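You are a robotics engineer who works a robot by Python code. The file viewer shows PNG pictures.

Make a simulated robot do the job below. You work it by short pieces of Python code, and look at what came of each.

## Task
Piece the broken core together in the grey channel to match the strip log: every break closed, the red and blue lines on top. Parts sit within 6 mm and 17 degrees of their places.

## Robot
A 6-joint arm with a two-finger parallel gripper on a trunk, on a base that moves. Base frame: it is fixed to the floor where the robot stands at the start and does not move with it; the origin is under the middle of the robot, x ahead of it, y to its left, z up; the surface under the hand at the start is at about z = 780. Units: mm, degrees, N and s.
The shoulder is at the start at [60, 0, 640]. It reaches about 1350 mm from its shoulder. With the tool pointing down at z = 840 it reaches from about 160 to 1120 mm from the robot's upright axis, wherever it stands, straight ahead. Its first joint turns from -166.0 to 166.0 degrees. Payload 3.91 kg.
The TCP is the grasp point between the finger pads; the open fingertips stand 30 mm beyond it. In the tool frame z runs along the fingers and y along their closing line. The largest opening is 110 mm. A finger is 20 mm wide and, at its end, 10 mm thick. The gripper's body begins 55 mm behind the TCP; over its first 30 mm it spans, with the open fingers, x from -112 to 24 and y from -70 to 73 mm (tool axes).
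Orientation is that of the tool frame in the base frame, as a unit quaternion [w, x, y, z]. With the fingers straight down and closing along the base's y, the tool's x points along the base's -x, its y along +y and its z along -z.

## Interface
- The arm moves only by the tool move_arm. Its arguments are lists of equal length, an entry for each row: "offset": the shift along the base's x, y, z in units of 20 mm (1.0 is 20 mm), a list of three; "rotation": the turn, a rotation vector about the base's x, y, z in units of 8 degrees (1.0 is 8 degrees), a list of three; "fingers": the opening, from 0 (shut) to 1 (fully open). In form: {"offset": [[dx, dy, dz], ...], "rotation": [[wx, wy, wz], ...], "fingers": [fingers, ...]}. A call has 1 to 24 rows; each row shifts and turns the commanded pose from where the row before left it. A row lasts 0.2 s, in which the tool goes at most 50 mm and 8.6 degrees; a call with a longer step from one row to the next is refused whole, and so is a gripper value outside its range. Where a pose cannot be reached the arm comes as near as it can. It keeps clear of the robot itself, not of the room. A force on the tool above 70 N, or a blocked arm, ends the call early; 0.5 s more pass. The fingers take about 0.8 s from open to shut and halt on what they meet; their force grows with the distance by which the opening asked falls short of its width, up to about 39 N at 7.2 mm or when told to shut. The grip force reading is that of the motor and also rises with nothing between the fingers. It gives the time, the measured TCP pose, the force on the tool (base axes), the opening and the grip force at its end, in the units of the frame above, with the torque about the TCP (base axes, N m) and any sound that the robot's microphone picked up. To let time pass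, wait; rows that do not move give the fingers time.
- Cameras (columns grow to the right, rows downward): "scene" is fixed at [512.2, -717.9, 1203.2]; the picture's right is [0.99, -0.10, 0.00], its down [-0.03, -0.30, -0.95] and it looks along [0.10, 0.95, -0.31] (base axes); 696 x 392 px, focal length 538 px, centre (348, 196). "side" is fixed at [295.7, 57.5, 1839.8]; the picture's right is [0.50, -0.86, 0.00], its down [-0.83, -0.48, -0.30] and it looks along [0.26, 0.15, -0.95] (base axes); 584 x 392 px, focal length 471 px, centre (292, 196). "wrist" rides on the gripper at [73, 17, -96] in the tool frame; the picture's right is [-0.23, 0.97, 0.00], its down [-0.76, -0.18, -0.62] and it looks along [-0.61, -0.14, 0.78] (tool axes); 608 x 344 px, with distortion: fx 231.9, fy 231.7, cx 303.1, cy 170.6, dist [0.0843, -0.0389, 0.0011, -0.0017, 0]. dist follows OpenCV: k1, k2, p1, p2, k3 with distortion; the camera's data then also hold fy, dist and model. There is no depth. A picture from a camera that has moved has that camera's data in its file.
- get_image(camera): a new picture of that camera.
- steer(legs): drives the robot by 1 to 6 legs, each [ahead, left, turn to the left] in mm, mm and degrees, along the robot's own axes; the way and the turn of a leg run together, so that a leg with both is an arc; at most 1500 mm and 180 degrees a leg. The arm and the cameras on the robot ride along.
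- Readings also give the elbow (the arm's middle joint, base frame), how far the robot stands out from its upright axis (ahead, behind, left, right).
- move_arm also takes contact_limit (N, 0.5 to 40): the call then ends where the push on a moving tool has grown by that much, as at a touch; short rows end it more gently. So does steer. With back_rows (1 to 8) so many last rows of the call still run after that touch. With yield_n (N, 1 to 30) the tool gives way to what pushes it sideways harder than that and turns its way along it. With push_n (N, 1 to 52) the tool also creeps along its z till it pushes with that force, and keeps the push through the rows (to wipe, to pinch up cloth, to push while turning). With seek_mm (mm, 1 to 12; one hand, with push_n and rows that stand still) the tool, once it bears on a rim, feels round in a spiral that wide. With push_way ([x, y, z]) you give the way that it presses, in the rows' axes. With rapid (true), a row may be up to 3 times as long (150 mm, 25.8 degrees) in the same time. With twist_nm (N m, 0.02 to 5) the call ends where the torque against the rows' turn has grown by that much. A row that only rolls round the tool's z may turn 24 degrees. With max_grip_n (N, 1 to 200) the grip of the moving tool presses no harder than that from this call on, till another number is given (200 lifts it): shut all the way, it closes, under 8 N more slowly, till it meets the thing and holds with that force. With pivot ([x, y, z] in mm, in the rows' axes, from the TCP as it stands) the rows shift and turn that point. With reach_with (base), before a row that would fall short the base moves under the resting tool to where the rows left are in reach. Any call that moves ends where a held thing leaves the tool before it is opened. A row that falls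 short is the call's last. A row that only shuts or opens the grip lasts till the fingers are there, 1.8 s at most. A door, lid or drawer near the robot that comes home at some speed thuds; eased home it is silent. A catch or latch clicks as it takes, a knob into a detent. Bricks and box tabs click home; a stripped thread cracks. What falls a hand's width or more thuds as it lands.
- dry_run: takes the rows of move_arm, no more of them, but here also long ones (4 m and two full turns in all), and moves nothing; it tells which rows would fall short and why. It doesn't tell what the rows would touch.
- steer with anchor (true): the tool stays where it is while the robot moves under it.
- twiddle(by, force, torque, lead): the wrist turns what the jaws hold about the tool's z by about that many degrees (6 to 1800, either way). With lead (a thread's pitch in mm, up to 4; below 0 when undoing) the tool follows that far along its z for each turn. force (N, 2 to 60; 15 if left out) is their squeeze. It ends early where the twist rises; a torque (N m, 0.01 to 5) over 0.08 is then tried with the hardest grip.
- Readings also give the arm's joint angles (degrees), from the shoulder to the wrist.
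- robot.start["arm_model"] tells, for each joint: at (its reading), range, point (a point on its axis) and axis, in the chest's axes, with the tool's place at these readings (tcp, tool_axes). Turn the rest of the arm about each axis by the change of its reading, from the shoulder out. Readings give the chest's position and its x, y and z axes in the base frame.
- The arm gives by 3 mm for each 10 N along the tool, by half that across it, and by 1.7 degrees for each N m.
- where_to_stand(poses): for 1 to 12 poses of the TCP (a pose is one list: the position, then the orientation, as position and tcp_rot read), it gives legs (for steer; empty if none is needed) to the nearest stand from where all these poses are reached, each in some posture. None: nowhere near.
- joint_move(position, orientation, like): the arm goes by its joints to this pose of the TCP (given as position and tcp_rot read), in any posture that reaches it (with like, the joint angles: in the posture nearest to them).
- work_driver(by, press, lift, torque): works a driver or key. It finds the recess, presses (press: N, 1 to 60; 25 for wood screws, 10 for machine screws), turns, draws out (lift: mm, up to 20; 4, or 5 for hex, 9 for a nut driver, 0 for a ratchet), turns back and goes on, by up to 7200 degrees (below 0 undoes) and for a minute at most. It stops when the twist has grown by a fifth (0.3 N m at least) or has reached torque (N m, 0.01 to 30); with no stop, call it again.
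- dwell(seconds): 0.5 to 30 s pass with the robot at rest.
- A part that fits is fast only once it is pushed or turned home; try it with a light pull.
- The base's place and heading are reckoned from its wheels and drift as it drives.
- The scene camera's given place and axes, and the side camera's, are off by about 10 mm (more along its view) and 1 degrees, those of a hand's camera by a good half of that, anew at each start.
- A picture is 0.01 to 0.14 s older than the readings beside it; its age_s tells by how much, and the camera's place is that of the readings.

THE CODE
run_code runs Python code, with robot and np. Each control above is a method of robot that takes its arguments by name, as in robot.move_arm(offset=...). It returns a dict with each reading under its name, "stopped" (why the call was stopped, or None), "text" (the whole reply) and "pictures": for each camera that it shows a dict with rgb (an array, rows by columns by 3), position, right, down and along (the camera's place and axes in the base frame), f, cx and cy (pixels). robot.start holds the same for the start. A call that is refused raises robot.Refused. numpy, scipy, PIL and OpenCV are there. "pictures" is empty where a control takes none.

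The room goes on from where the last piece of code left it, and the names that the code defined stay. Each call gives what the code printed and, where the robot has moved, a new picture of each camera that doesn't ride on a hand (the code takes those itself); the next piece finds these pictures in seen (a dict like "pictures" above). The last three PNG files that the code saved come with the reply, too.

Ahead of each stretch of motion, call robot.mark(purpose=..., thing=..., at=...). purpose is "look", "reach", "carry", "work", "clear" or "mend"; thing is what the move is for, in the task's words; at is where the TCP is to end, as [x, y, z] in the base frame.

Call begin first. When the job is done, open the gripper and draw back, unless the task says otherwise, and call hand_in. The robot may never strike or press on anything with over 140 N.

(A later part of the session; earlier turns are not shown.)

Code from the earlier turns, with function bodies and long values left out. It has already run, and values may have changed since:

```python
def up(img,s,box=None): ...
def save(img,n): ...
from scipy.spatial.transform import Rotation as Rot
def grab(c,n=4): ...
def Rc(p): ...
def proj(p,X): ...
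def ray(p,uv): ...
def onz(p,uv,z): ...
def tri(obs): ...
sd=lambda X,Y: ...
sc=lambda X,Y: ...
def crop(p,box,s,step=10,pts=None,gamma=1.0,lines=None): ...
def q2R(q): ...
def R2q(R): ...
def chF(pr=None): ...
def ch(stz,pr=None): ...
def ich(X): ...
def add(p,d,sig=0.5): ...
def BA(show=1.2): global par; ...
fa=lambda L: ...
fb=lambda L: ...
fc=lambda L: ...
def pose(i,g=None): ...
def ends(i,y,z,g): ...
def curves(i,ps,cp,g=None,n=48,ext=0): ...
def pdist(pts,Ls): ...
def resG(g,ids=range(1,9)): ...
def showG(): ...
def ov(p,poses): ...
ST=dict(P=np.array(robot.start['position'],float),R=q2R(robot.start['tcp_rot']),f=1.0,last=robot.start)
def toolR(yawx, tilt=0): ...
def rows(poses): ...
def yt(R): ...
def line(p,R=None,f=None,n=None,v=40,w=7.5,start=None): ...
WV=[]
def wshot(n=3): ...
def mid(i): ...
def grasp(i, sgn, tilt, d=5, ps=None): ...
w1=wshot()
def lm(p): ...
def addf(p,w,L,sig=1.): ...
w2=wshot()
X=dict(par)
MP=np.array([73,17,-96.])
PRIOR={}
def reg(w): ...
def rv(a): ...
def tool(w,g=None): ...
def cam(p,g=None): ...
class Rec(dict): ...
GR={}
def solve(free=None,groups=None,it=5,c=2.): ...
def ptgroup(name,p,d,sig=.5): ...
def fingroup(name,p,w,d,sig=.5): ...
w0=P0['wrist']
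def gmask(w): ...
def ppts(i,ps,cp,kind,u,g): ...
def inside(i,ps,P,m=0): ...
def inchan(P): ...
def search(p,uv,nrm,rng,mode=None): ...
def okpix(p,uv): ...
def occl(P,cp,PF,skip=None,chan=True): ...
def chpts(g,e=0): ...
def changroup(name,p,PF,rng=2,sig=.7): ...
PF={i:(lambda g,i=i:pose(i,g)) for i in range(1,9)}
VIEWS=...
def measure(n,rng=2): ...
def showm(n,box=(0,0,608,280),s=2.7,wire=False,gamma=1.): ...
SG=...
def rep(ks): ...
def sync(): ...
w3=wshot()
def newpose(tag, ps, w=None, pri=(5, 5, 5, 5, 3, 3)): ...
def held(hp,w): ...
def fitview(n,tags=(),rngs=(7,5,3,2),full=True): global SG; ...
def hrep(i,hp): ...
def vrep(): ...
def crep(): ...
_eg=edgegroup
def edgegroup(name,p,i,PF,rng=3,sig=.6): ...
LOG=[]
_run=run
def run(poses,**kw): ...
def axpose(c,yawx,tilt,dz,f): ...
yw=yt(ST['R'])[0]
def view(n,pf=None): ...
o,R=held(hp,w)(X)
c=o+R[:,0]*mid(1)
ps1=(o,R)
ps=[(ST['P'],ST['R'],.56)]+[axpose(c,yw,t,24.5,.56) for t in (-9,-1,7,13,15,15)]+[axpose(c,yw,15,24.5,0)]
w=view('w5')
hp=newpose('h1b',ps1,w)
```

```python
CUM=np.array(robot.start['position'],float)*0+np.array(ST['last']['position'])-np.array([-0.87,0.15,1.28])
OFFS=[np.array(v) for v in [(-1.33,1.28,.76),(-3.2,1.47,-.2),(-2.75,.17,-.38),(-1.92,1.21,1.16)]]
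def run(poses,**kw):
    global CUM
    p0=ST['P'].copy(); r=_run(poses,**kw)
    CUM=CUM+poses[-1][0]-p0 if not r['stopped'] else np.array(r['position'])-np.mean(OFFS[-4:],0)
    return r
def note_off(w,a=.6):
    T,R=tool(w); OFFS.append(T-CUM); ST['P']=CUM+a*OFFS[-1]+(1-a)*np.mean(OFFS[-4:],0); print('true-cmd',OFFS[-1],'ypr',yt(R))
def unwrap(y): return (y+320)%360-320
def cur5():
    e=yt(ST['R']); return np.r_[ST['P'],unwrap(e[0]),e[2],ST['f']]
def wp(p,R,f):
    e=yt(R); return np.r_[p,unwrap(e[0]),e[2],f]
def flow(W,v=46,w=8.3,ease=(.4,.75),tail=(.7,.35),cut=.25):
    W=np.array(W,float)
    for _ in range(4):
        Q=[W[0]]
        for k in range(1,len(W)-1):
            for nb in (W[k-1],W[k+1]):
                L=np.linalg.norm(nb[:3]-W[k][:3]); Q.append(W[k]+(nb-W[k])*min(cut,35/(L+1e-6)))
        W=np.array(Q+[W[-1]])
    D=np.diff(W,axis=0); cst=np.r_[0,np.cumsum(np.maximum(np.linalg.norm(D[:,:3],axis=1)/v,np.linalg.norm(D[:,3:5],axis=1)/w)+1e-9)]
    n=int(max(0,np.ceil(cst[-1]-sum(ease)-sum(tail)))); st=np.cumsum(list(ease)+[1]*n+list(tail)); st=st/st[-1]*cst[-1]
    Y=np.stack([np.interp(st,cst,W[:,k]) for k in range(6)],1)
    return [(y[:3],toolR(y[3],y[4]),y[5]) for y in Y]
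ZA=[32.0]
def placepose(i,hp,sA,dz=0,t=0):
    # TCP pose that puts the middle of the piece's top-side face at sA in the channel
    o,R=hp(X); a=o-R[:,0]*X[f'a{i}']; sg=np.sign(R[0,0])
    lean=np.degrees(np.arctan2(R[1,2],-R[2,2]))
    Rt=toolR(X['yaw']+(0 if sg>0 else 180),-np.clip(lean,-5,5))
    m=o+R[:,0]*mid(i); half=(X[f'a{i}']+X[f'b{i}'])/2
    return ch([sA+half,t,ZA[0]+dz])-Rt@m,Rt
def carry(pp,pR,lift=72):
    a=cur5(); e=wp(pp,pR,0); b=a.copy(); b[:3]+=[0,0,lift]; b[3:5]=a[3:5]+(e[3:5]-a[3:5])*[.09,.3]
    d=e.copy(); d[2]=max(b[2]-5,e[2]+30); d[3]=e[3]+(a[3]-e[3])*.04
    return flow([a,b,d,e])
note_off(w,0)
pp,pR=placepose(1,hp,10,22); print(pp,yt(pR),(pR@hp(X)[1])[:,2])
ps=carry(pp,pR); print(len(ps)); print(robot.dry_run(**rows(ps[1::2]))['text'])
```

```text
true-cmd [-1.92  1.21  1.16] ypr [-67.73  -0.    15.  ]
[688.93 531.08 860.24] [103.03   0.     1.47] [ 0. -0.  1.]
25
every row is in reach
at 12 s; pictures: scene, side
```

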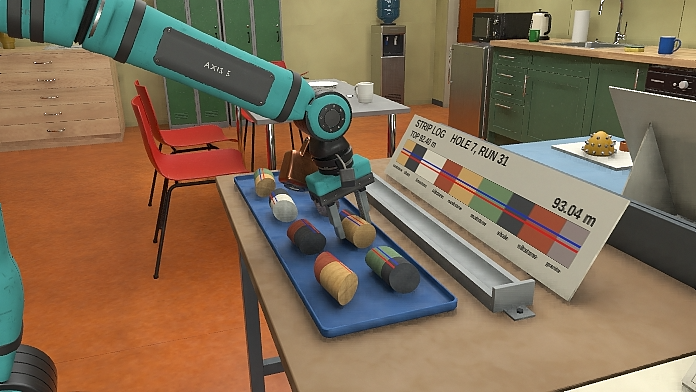

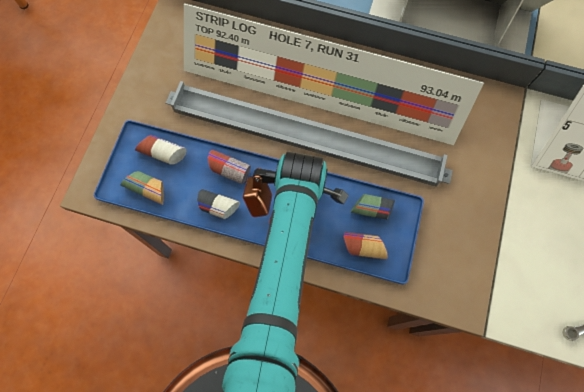

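```python
_flow=flow
def flow(W,**kw):
    ps=_flow(W,**kw)
    if len(ps)>24:
        p2=_flow(W,v=49,w=8.55,ease=(.8,),tail=(.6,))
        if len(p2)<=24: return p2
    return ps
ps=carry(pp,pR); print(len(ps))
robot.mark(purpose='carry',thing='core piece 1 (sandstone/shale)',at=placepose(1,hp,4)[0].tolist())
r=run(ps)
del PF[1]
w=view('w6'); VIEWS['w6'][1][1]=held(hp,w)
save(showm('w6',wire=True),'a.png')
fitview('w6',[]); hrep(1,hp); vrep(); crep(); showG(); note_off(w)
save(showm('w6'),'b.png')
```

```text
23
STOPPED stopped in row 5: the held thing left the tool; the commanded pose is now the measured one
t 13.2 pos [624.9, 235.7, 899.5] err [0. 0. 0.] ypr [-100.36   -0.19   10.44] F [-0.2, -0.1, 0.8] w 0.2 gf 30.4 {}
{'w6_p2': (82, 0.43), 'w6_p5': (8, 0.14), 'w6_p7': (10, 0.39), 'w6_p8': (69, 0.28), 'w6_p1': (8, 1.37), 'w6_ch': (71, 0.06)}
in hand: mid [ 0.06  0.12 26.12] xaxis [-57.3    0.11   0.08] lines lean -1.5
v0_ [-0.56 -0.46 -0.48 -0.12  0.04  0.02] camimplied [-2.2 -1.9  0. ]
v1_ [ 0.77  0.16  0.08 -0.09  0.02 -0.02] camimplied [-0.75 -0.33  0.43]
v2_ [ 0.21 -0.61  0.16  0.04  0.04  0.08] camimplied [-2.    0.71 -0.22]
v3_ [ 0.3  -0.28 -0.25 -0.09  0.04 -0.08] camimplied [ 0.   -0.69 -0.32]
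v4_ [ 0.65  0.22  0.49  0.15 -0.16 -0.08] camimplied [-0.72  1.1  -0.14]
v5_ [-0.94  1.14 -0.16 -0.03  0.04 -0.03] camimplied [-1.21  0.66 -0.66]
v6_ [-0.56 -0.18  0.17  0.08  0.12  0.14] camimplied [-3.56  1.37  0.93]
x0 677.38±0.89, y0 580.32±1.53, z0 780.01±0.77, yaw -77.01±0.10, L 649.63±1.69, W 34.05±0.11, w 22.45±0.11, h 22.71±0.13, r 23.70±0.07, zc 807.61±0.66, wristx -0.75±0.26, wristy -1.46±0.23, wristz 8.95±0.68, wrista -0.05±0.09, wristb 0.02±0.09, wristc 0.12±0.08, dcx 0.03±0.27, dcy -0.25±0.36, df -0.36±0.39, fo 0.73±0.21, fw 9.79±0.10
r 23.70 la 9.0 zc 807.6
1 [618.76 213.41 807.61] [ 344.35 -139.61   27.6 ] yaw 112.4 roll -45.1 a 49.0 b 32.1 p -0.46 q -0.11 layer 60.6 log 59.0
2 [487.56 354.93 807.61] [ 176.95 -235.64   27.6 ] yaw -79.7 roll 46.2 a 28.5 b 41.0 p 0.28 q -0.35 layer 96.6 log 95.6
3 [535.98 549.2  807.61] [  -1.46 -144.78   27.6 ] yaw 97.4 roll 60.8 a 55.6 b 34.0 p -0.05 q -0.55 layer 60.8 log 66.6
4 [569.61  25.84 807.61] [ 516.06 -229.66   27.6 ] yaw -67.7 roll -30.2 a 26.8 b 47.7 p -0.51 q -0.24 layer 81.3 log 79.7
5 [446.69 506.81 807.61] [  19.77 -241.31   27.6 ] yaw 95.0 roll -15.1 a 33.6 b 50.6 p 0.50 q -0.05 layer 98.0 log 98.3
6 [667.08  31.4  807.61] [ 532.56 -133.44   27.6 ] yaw -71.7 roll 30.3 a 47.4 b 30.3 p 0.10 q -0.31 layer 62.3 log 61.7
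7 [532.88 177.57 807.61] [ 359.96 -231.34   27.6 ] yaw 109.2 roll 15.2 a 31.9 b 42.3 p -0.29 q -0.45 layer 75.3 log 78.4
8 [578.79 381.01 807.61] [ 172.05 -140.88   27.6 ] yaw -83.9 roll 0.2 a 33.1 b 50.5 p 0.00 q 0.00 layer 50.5 log 50.6
true-cmd [-3.    0.84  0.6 ] ypr [-100.22   -0.14   10.31]
at 13 s; pictures: scene, side, a.png, b.png
```

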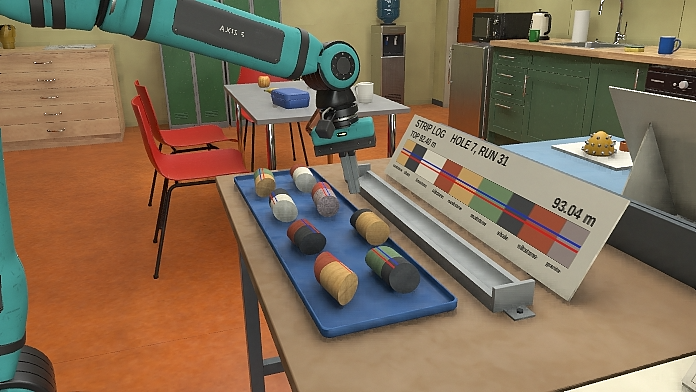

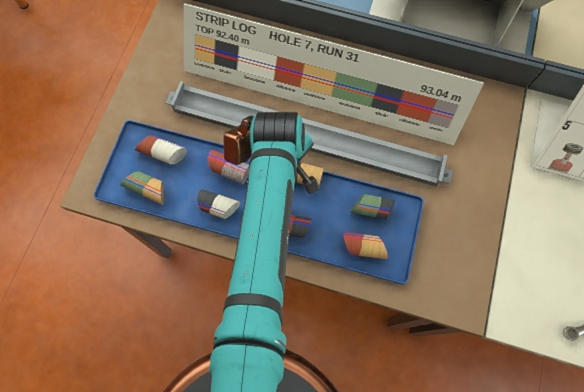

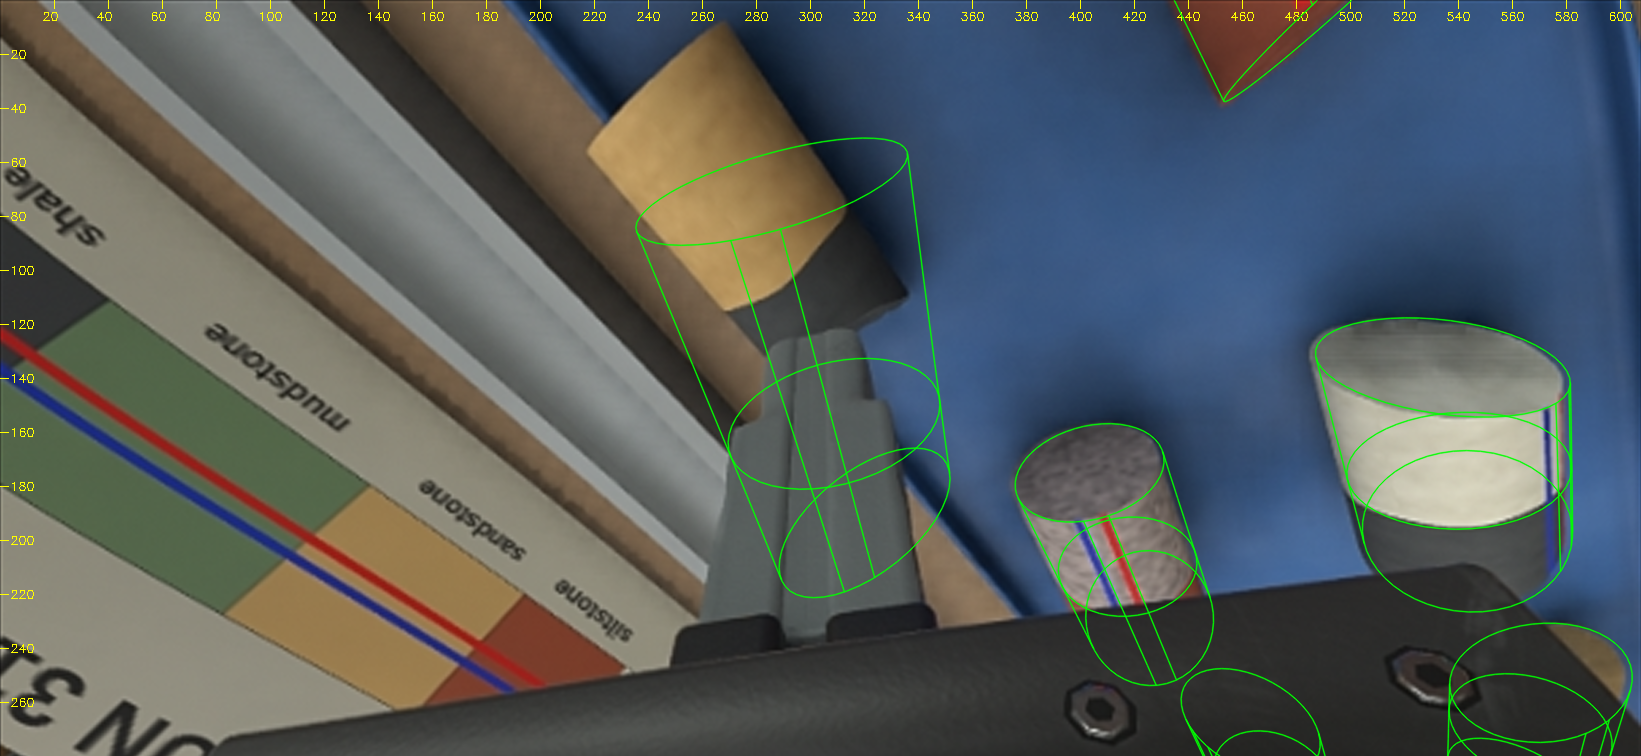

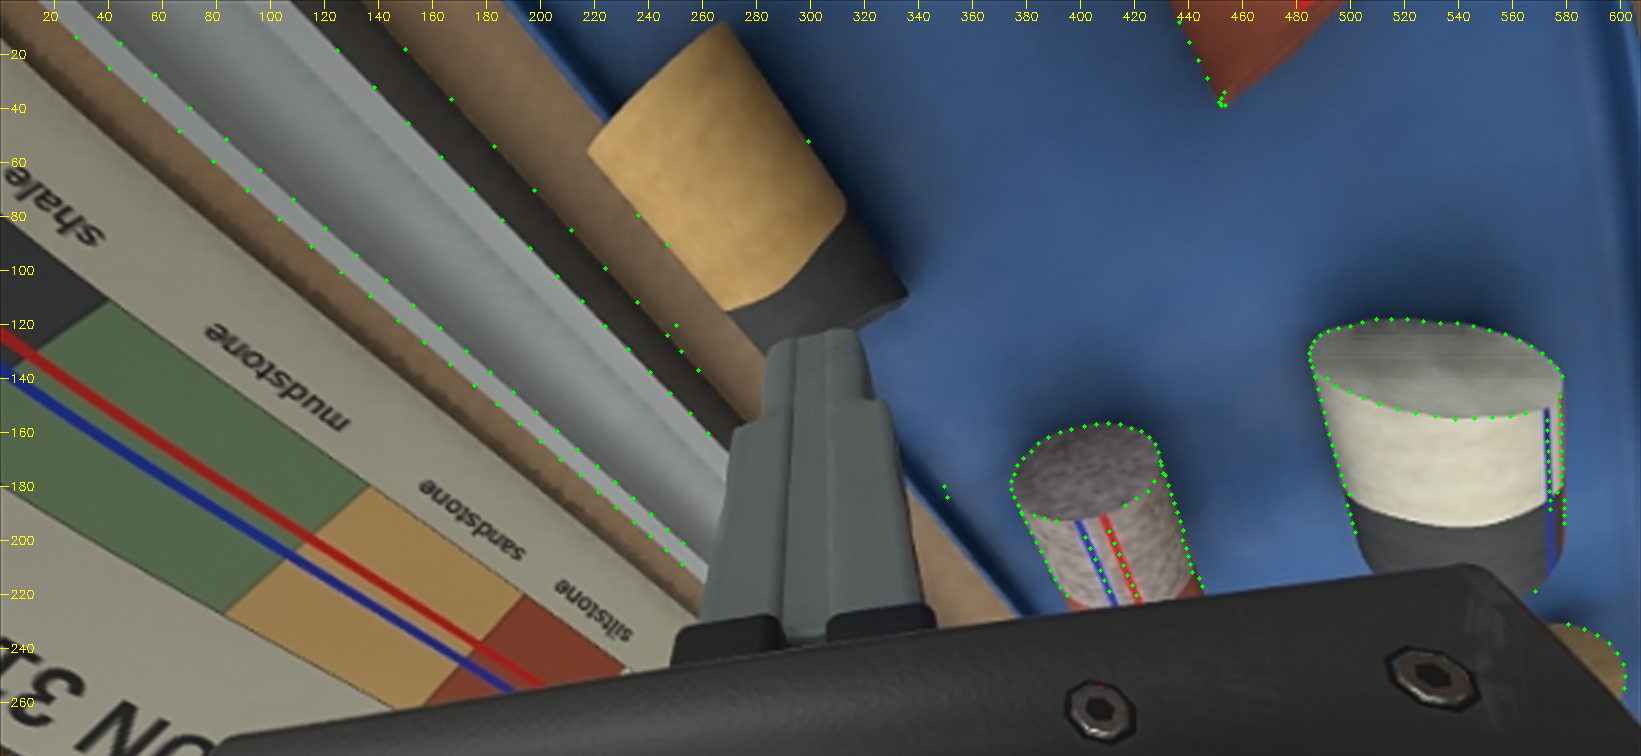

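```python
print(ST['last']['text'])
w6=w
S6={c:dict(grab(c),name=c) for c in ['scene','side']}
GR.pop('w6_p1')
c0=onz(cam(w6),[(218+268)/2,(56+8)/2],X['zc'])[0]; c1=onz(cam(w6),[(268+313)/2,(114+78)/2],X['zc'])[0]; print(c0,c1,ich(c0),ich(c1))
yaw=np.degrees(np.arctan2(*(c1-c0)[[1,0]]))
VIEWS['sc6']=(S6['scene'],{})
for roll in (75,105,135,165):
    R=Rot.from_euler('ZX',[yaw,roll],degrees=True).as_matrix()
    pf=newpose('t1',(c0+R[:,0]*X['a1'],R),pri=(5,5,5,30,3,3)); VIEWS['w6'][1][1]=pf; VIEWS['sc6'][1][1]=pf
    for rng in (6,4,3,2):
        edgegroup('w6_p1',w6,1,VIEWS['w6'][1],rng); edgegroup('sc6_p1',S6['scene'],1,VIEWS['w6'][1],2)
        solve({'t1'+k for k in 'xyzabc'},['w6_p1','sc6_p1'])
    o,R=pf(X); print(roll,ich(o),Rot.from_matrix(R).as_euler('ZYX',degrees=True),[(len(GR[k](X)),np.abs(GR[k](X)).mean()) for k in ['w6_p1','sc6_p1']])
save(crop(S6['scene'],(320,190,430,270),12),'a.png'); save(showm('w6',(180,0,400,180),5,wire=True),'b.png')
```

```text
clock: 13.2
position: [624.9, 235.7, 899.5]
tcp_rot: [0.057, -0.638, 0.765, -0.071]
wrist_force: [-0.2, -0.1, 0.8]
wrist_torque: [0.0, 0.01, -0.01]
grip_width: 0.2
gripper_force: 30.4
joint angles: [-24.8, -0.2, 0.0, 108.8, -6.9, 63.0, -52.2]
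elbow: [99.3, 17.4, 1231.2]
joints allow a turn about the tool's z of: [220.0, -120.0]
robot x, y, heading: [1.8, -1.2, -0.1]
stands out: [672.0, 305.0, 362.0, 305.0]
chest position: [62.2, 0.3, 639.7]
chest axes: [[1.0, -0.0001, -0.003], [0.0001, 1.0, -0.001], [0.003, 0.001, 1.0]]
stopped in row 5: the held thing left the tool; the commanded pose is now the measured one
[662.74 176.21 807.61] [650.61 227.67 807.61] [ 390.48 -105.11   27.6 ] [ 337.61 -105.36   27.6 ]
75 [ 340.95 -105.63   27.68] [104.39  -0.06  81.81] [(53, np.float64(0.20806101421489304)), (40, np.float64(0.5695514219298012))]
105 [ 341.05 -105.51   27.49] [104.14   0.39  90.53] [(55, np.float64(0.4681685284465842)), (38, np.float64(0.49584468074048366))]
135 [ 341.11 -105.45   27.41] [104.12   0.39  96.07] [(51, np.float64(0.29405298210937103)), (41, np.float64(0.6018213899722886))]
165 [ 341.06 -105.55   27.55] [104.17   0.29 142.68] [(49, np.float64(0.3112153786821963)), (38, np.float64(0.6917365590395581))]
at 13 s; pictures: a.png, b.png
```

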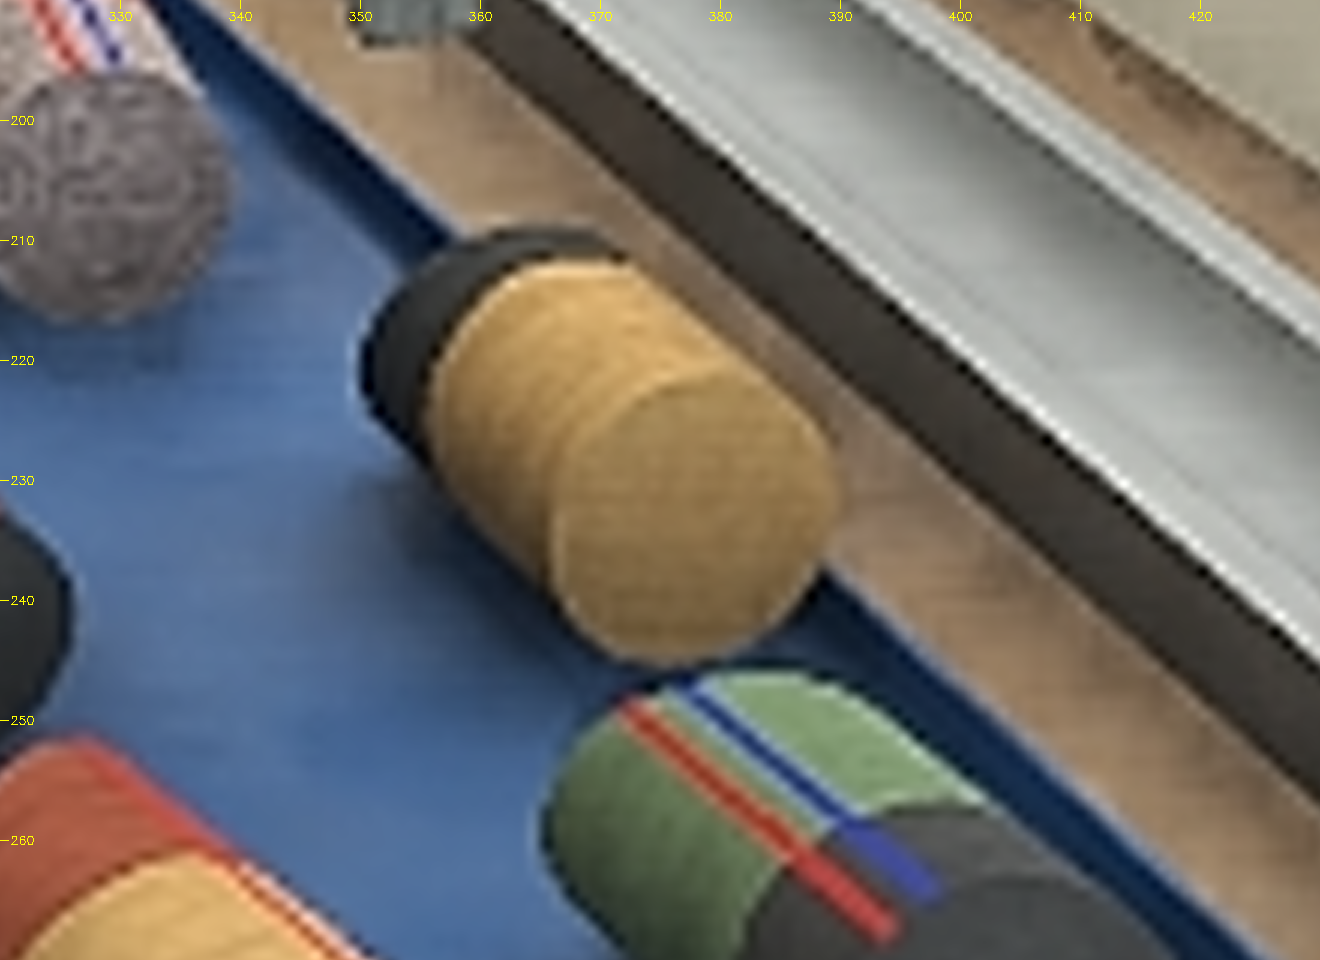

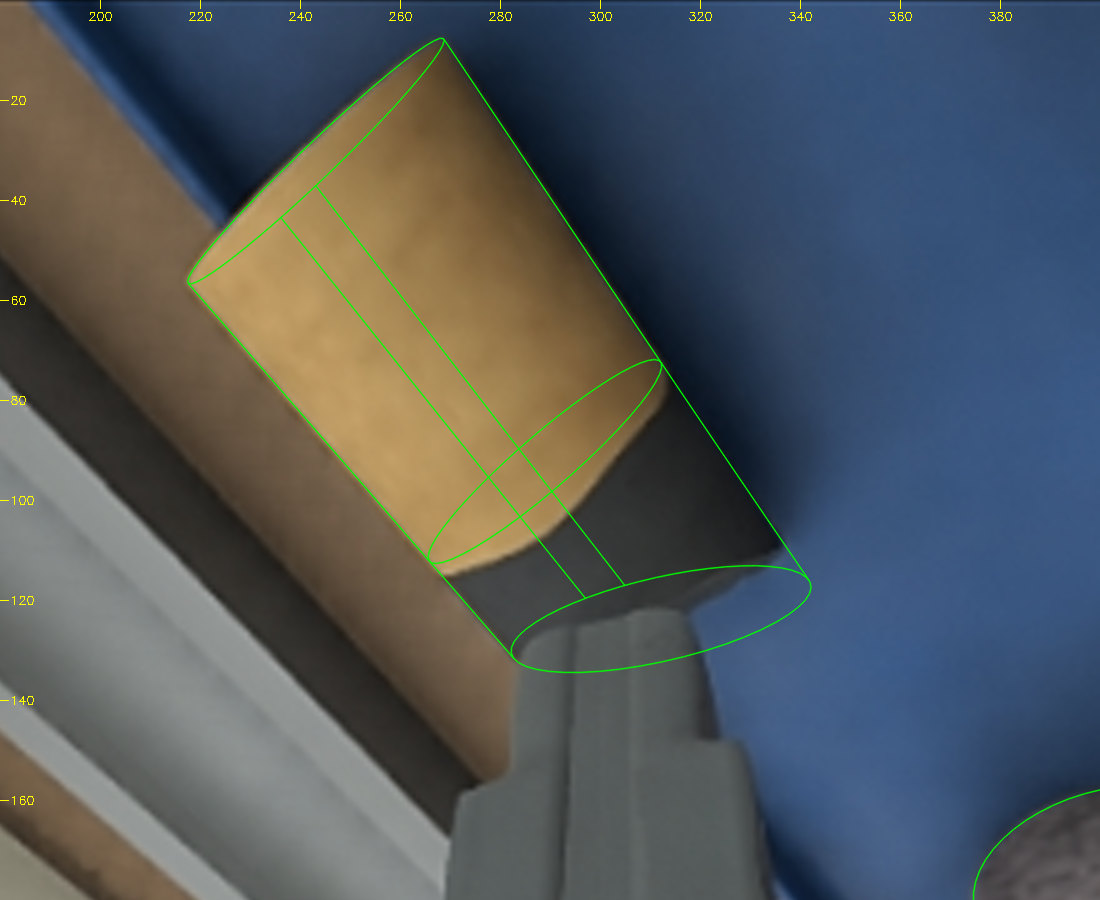

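```python
o,_=pf(X); ims=[];ims2=[]
for roll in (75,90,105):
    R=Rot.from_euler('ZX',[104.2,roll],degrees=True).as_matrix()
    ims.append(crop(w6,(210,0,350,150),4,lines=ov(w6,{1:(o,R)}),gamma=.6)); ims2.append(crop(S6['scene'],(340,200,396,250),10,lines=ov(S6['scene'],{1:(o,R)}),gamma=.7))
save(np.vstack([np.hstack(ims),np.hstack(ims2)]),'a.png')
def onplane_t(p,uv,t):
    c=cam(p); a=ich(c['position']); d=ich(c['position']+ray(c,uv)[0])-a; return a+d*(t-a[1])/d[1]
for p,uv in [(w2,(221,4)),(w1,(330,163)),(VIEWS['w4'][0],(170,88)),(w6,(366,214)),(w3,(205,73))]:
    print([onplane_t(p,uv,t)[1:] for t in (-76,-80,-84)])
save(crop(S6['side'],(280,150,340,200),12),'b.png')
save(crop(w6,(250,100,360,250),7),'c.png')
```

```text
[array([-76. ,   8.3]), array([-80.  ,  15.04]), array([-84.  ,  21.79])]
[array([-76.  ,  11.72]), array([-80.  ,  17.78]), array([-84.  ,  23.84])]
[array([-76.  ,  -4.61]), array([-80.  ,  10.01]), array([-84.  ,  24.63])]
[array([-76.  ,  -5.46]), array([-80.  ,   2.25]), array([-84.  ,   9.96])]
[array([-76.  ,   6.47]), array([-80.  ,  11.67]), array([-84.  ,  16.86])]
at 13 s; pictures: a.png, b.png, c.png
```

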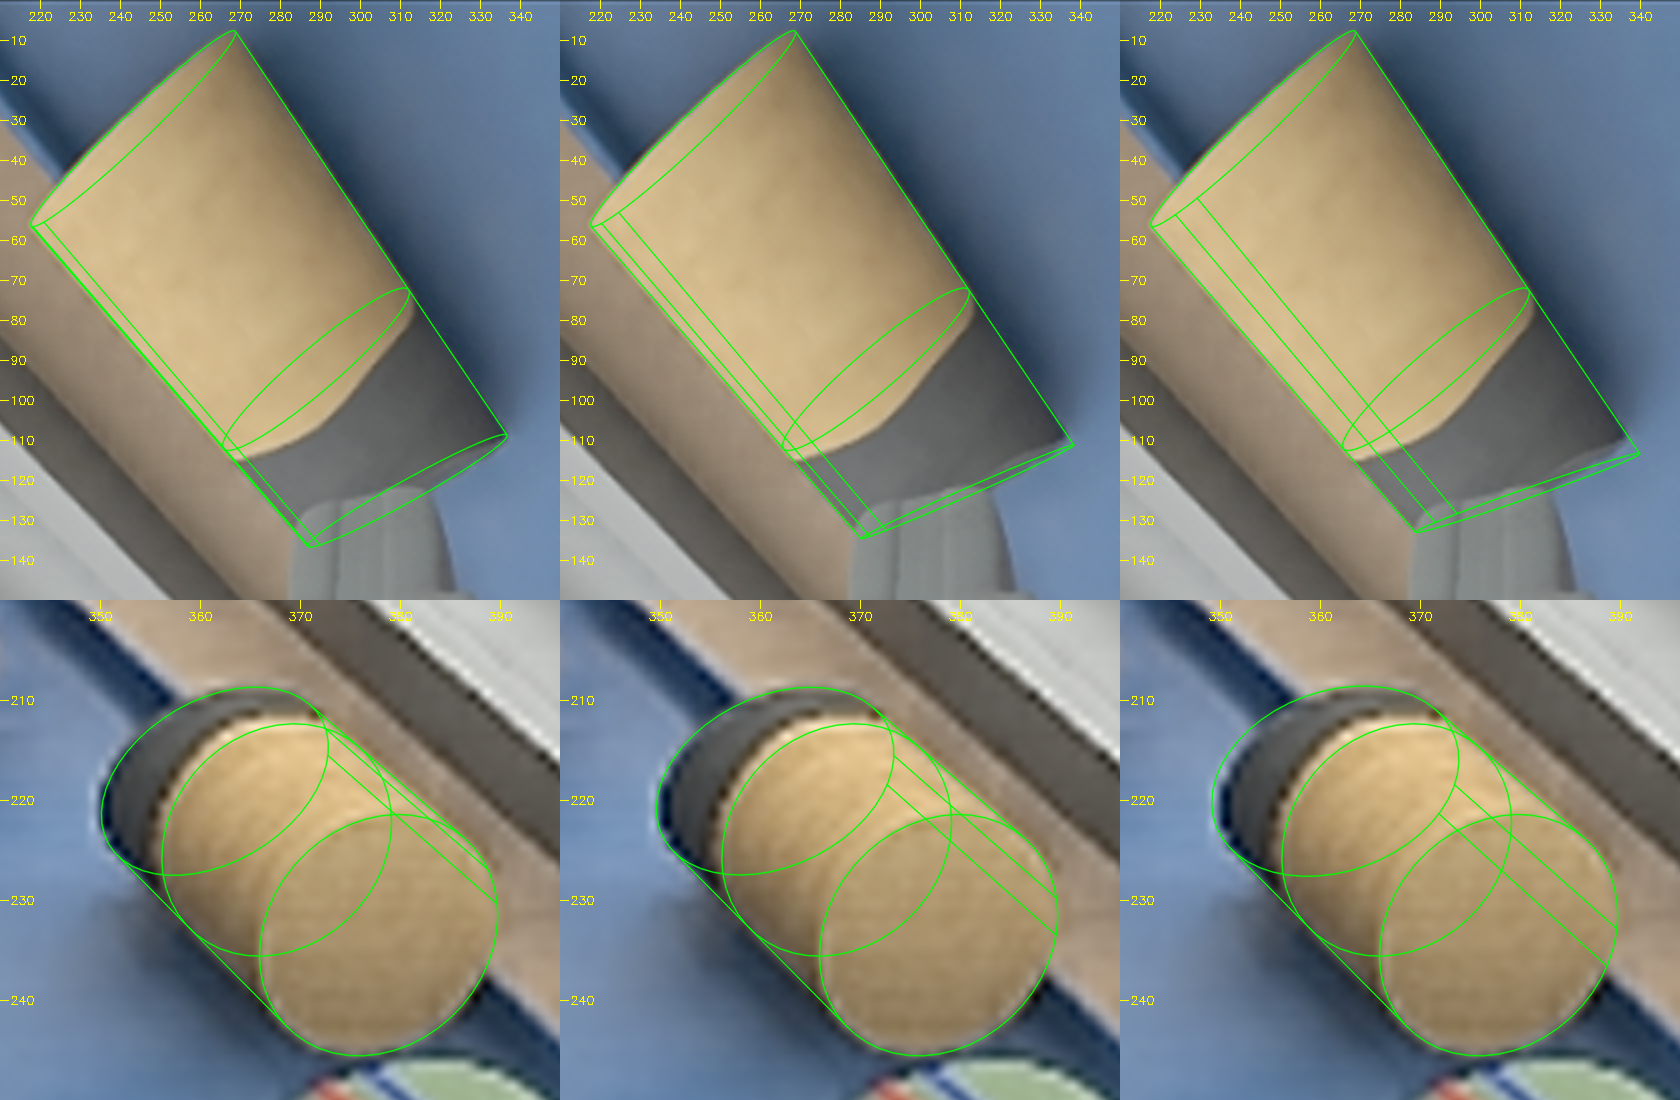

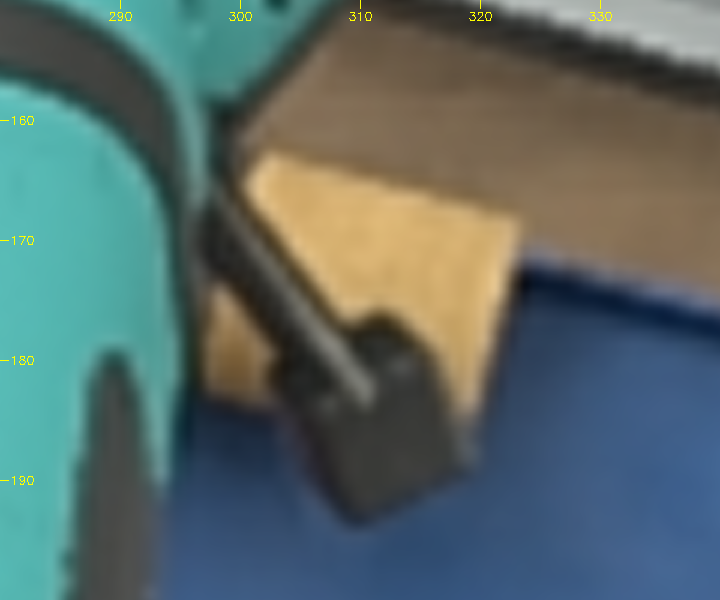

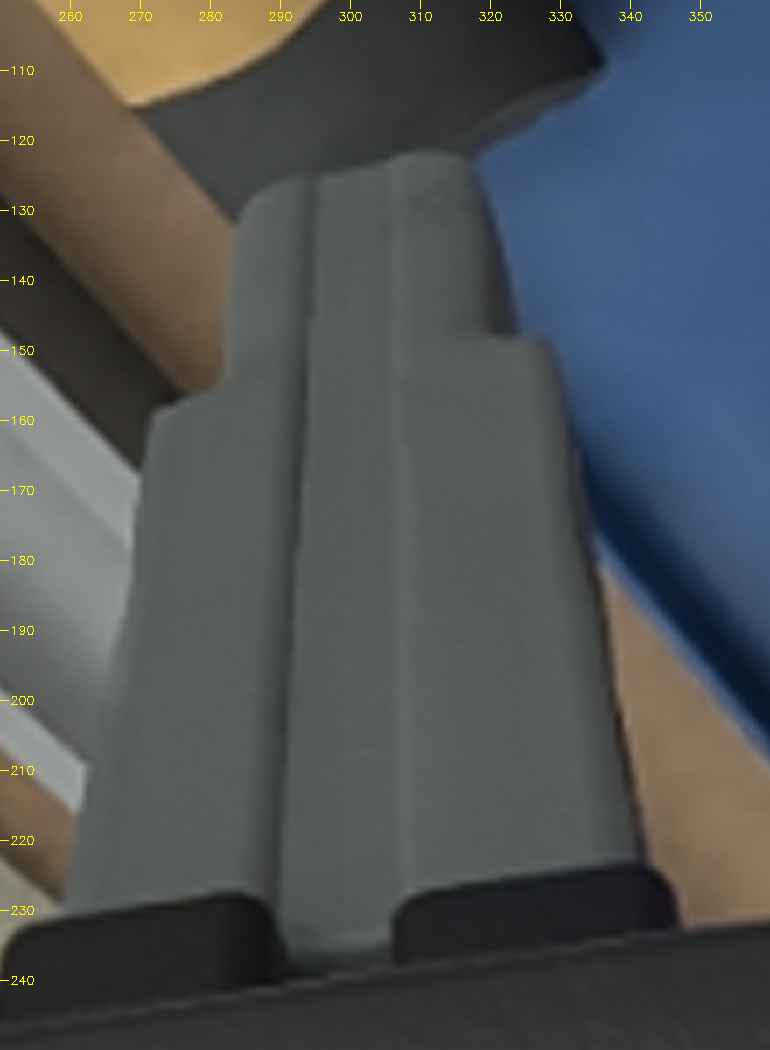

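```python
R=Rot.from_euler('ZX',[104.3,78],degrees=True).as_matrix()
pf=newpose('t1',(o,R),pri=(5,5,5,10,3,3)); VIEWS['w6'][1][1]=pf; GR.pop('sc6_p1'); fitview('w6',['t1'],rngs=(3,2))
ps1=pf(X); print(ich(ps1[0]),Rot.from_matrix(ps1[1]).as_euler('ZYX',degrees=True))
ST['P']=tool(w6)[0]; CUM=ST['P']-np.mean(OFFS[-4:],0)
gp,gR=grasp(1,-1,0,d=8,ps=ps1)
robot.mark(purpose='mend',thing='core piece 1, slipped onto the tray',at=gp.tolist())
a=cur5(); b=wp(gp+[0,0,45],gR,.62); e=wp(gp,gR,.62)
ps=line(b[:3],gR,.62,n=4)+[(gp+[0,0,h],gR,.62) for h in (26,10,2,0,0)]+[(gp,gR,0)]
ps=[(p,R,max(f,.62) if k<4 else f) for k,(p,R,f) in enumerate(ps)]
r=run(ps)
w=view('w7'); hp=newpose('h1c',ps1,w); VIEWS['w7'][1][1]=held(hp,w); fitview('w7',['h1c']); hrep(1,hp); note_off(w)
save(showm('w7'),'a.png')
```

```text
{'w6_p2': (82, 0.43), 'w6_p5': (8, 0.14), 'w6_p7': (20, 0.45), 'w6_p8': (69, 0.28), 'w6_p1': (55, 0.13), 'w6_ch': (73, 0.06)}
[ 340.29 -105.98   28.25] [104.68  -0.71  79.43]
t 16.8 pos [652.2, 216.7, 828.9] err [-0.78  0.19 -0.97] ypr [-75.46  -0.05  -0.25] F [0.1, 0.0, -0.6] w 46.9 gf 38.8 {'mean force': [-0.16, -0.07, -0.18]}
{'w7_p7': (40, 0.16), 'w7_p1': (66, 0.21), 'w7_ch': (42, 0.08)}
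in hand: mid [ 0.48  0.1  22.72] xaxis [-57.3   -0.36   0.02] lines lean -74.0
true-cmd [-3.    1.44  0.52] ypr [-75.5   -0.04  -0.26]
at 17 s; pictures: scene, side, a.png
```

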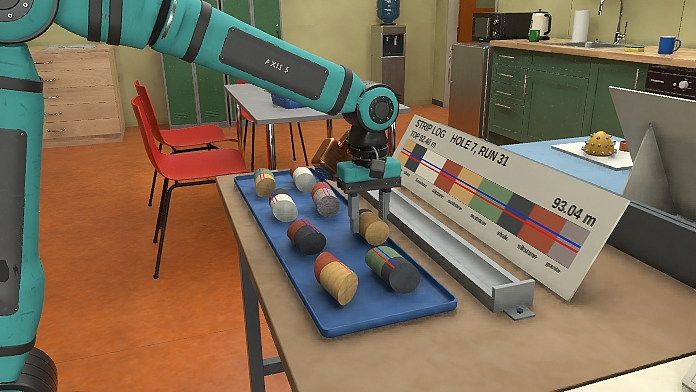

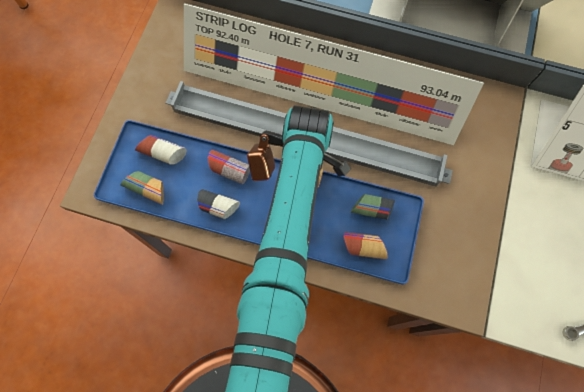

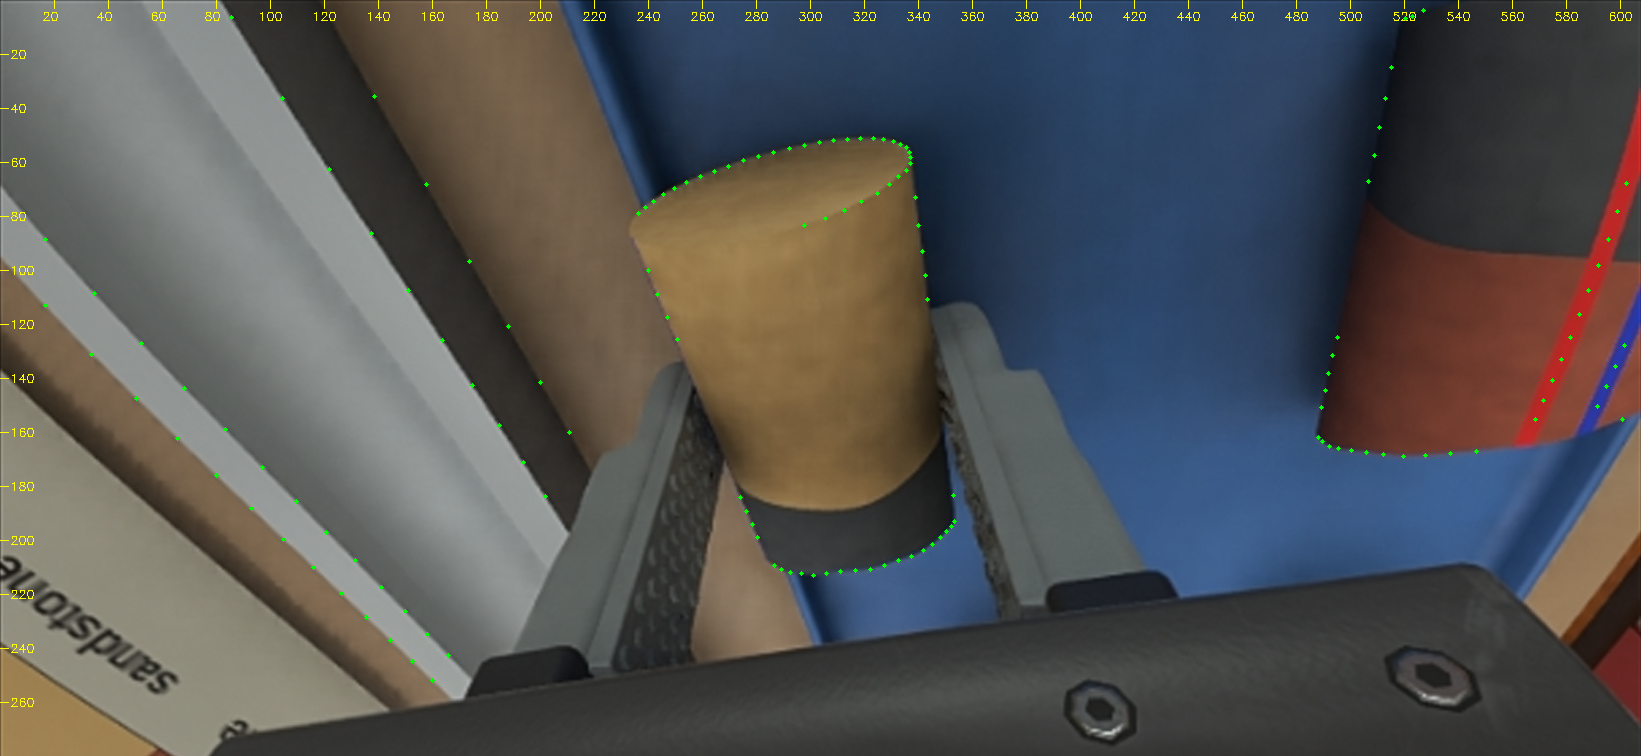

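```python
yw=unwrap(yt(ST['R'])[0]); dz=22.7; c=ST['P']+ST['R'][:,2]*dz; tdir=chF()[1][:,1]; sdir=chF()[1][:,0]; print(c)
robot.mark(purpose='mend',thing='core piece 1: roll its lines toward the top',at=axpose(c-tdir*34,yw,30,dz,0)[0].tolist())
ps=[axpose(c-tdir*t+[0,0,h],yw,a,dz,0) for t,h,a in [(1,3,1),(6,7,6),(15,8,13),(25,8,21),(32,6,27),(34,3,30),(34,1,30),(34,1,30),(34,1,30)]]
r=run(ps)
w=view('w8'); hp2=newpose('h1d',held(hp,w)(X),w); VIEWS['w8'][1][1]=held(hp2,w); fitview('w8',['h1d']); hrep(1,hp); hrep(1,hp2); note_off(w)
o,R=held(hp2,w)(X); print(o+R[:,0]*mid(1),X['zc'],r['wrist_torque'])
save(showm('w8'),'a.png')
S={c:dict(grab(c),name=c) for c in ['scene']}; save(crop(S['scene'],(300,180,400,270),10,gamma=.7),'b.png')
```

```text
[652.59 216.99 807.19]
t 18.8 pos [608.0, 206.7, 828.6] err [-0.49  0.23  0.76] ypr [-75.39  -0.04  29.89] F [0.4, -0.5, -2.9] w 46.9 gf 38.9 {'mean force': [0.08, -0.03, -3.43]}
{'w8_p7': (40, 0.13), 'w8_p1': (73, 0.13), 'w8_ch': (59, 0.08)}
in hand: mid [ 0.54  0.11 22.63] xaxis [-57.3   -0.35   0.02] lines lean -74.2
in hand: mid [ 0.57  0.08 22.52] xaxis [-57.3   -0.23   0.1 ] lines lean -73.5
true-cmd [-3.69  0.91  1.47] ypr [-75.35  -0.09  29.88]
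[618.51 208.28 809.08] 807.3278907775049 [0.0, 0.03, -0.02]
at 19 s; pictures: scene, side, a.png, b.png
```

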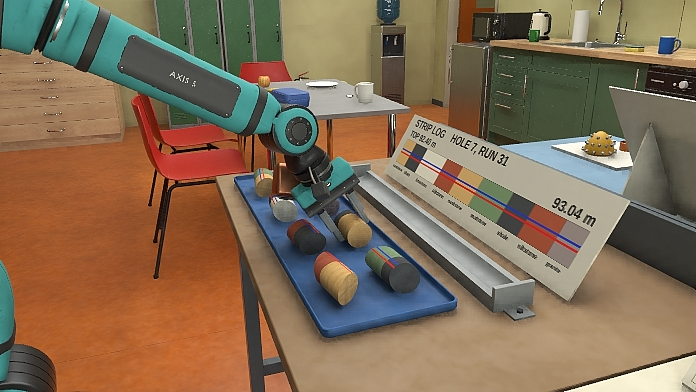

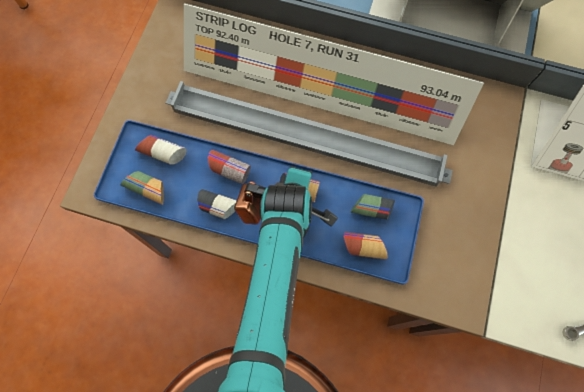

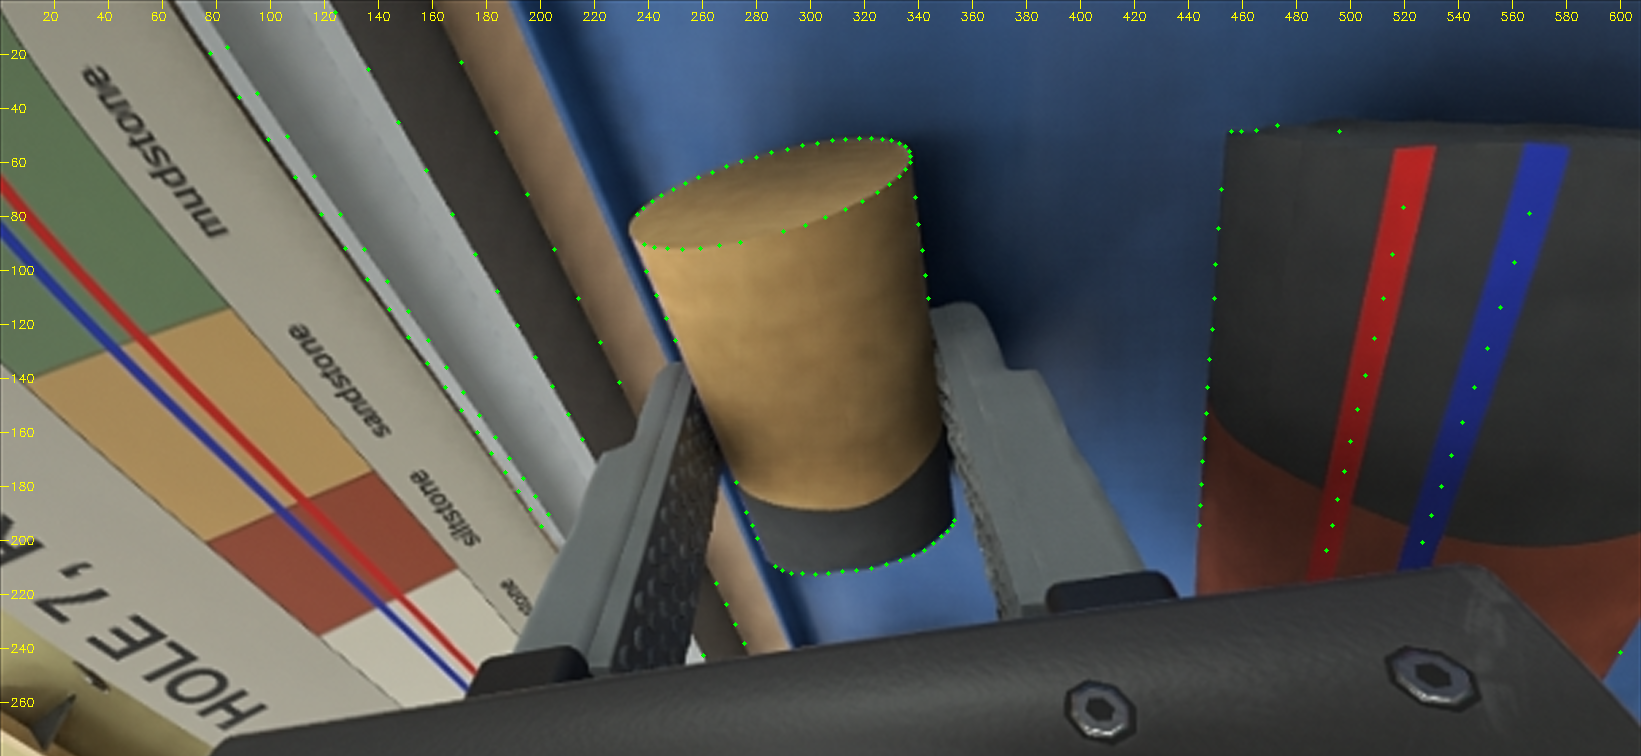

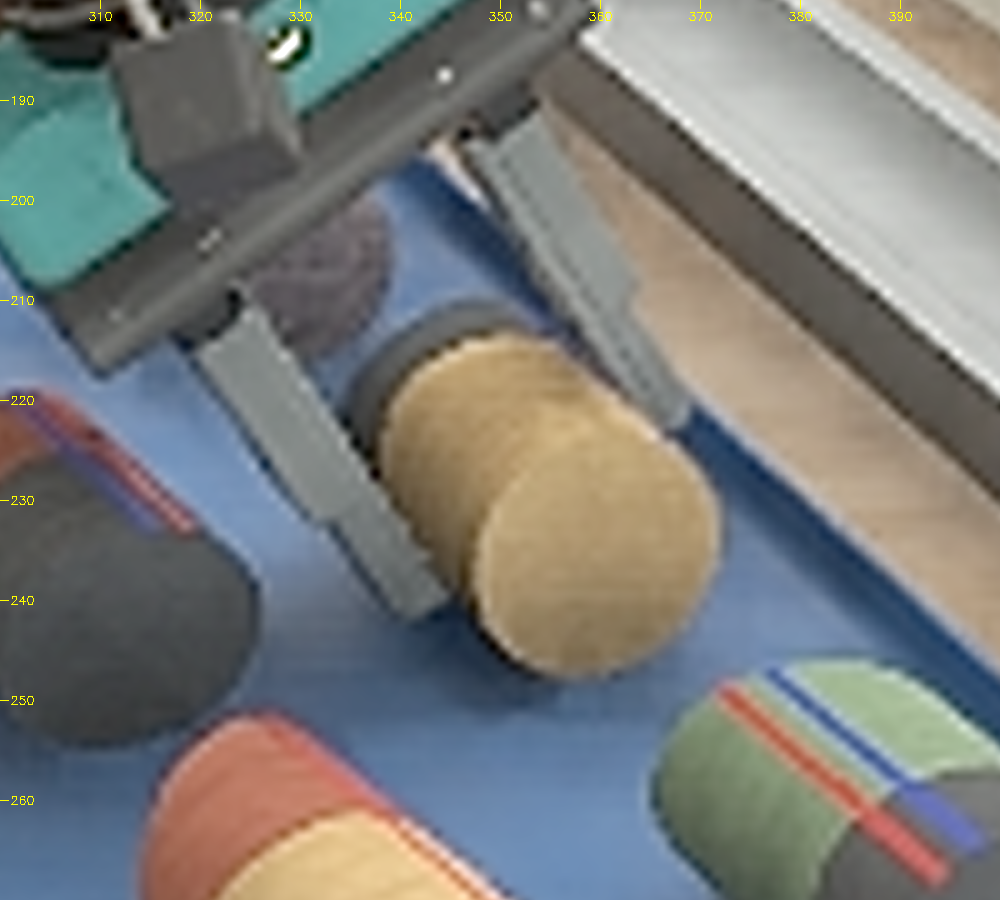

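```python
c=o+R[:,0]*mid(1); dzz=c[2]-X['zc']; c[2]=X['zc']; ps1=(o-[0,0,dzz],R)
p=ST['P']-[0,0,2.4]
r=run([(p,ST['R'],0)]*3)
ST['P']=ST['P']+[0,0,.8]
ps=[(ST['P'],ST['R'],.485)]+[axpose(c,yw,t,22.5,f) for t,f in [(25,.51),(17,.55),(9,.56),(1,.56),(-7,.56),(-13,.56),(-15,.56),(-15,.56),(-15,0)]]
r=run(ps)
w=view('w9'); hp=newpose('h1e',ps1,w,pri=(5,5,5,15,3,3)); VIEWS['w9'][1][1]=held(hp,w)
save(showm('w9',wire=True),'a.png')
fitview('w9',['h1e']); hrep(1,hp); note_off(w)
```

```text
t 19.4 pos [608.4, 206.1, 826.5] err [ 0.51 -0.02  0.46] ypr [-75.39  -0.04  29.89] F [1.2, -1.6, -0.4] w 46.9 gf 39.4 {'mean force': [0.26, -0.39, -1.79]}
t 23.2 pos [624.6, 209.2, 827.6] err [ 0.45 -0.56 -1.46] ypr [-75.33  -0.03 -15.07] F [0.0, 1.1, 2.6] w 46.9 gf 39.1 {'mean force': [-0.08, -0.32, 0.87]}
{'w9_p7': (89, 0.55), 'w9_p1': (98, 0.08), 'w9_ch': (26, 0.75)}
in hand: mid [-0.21  0.08 20.65] xaxis [-57.3    0.1    0.16] lines lean -30.1
true-cmd [-1.42  0.88 -0.84] ypr [-75.38   0.34 -15.2 ]
at 23 s; pictures: scene, side, a.png
```

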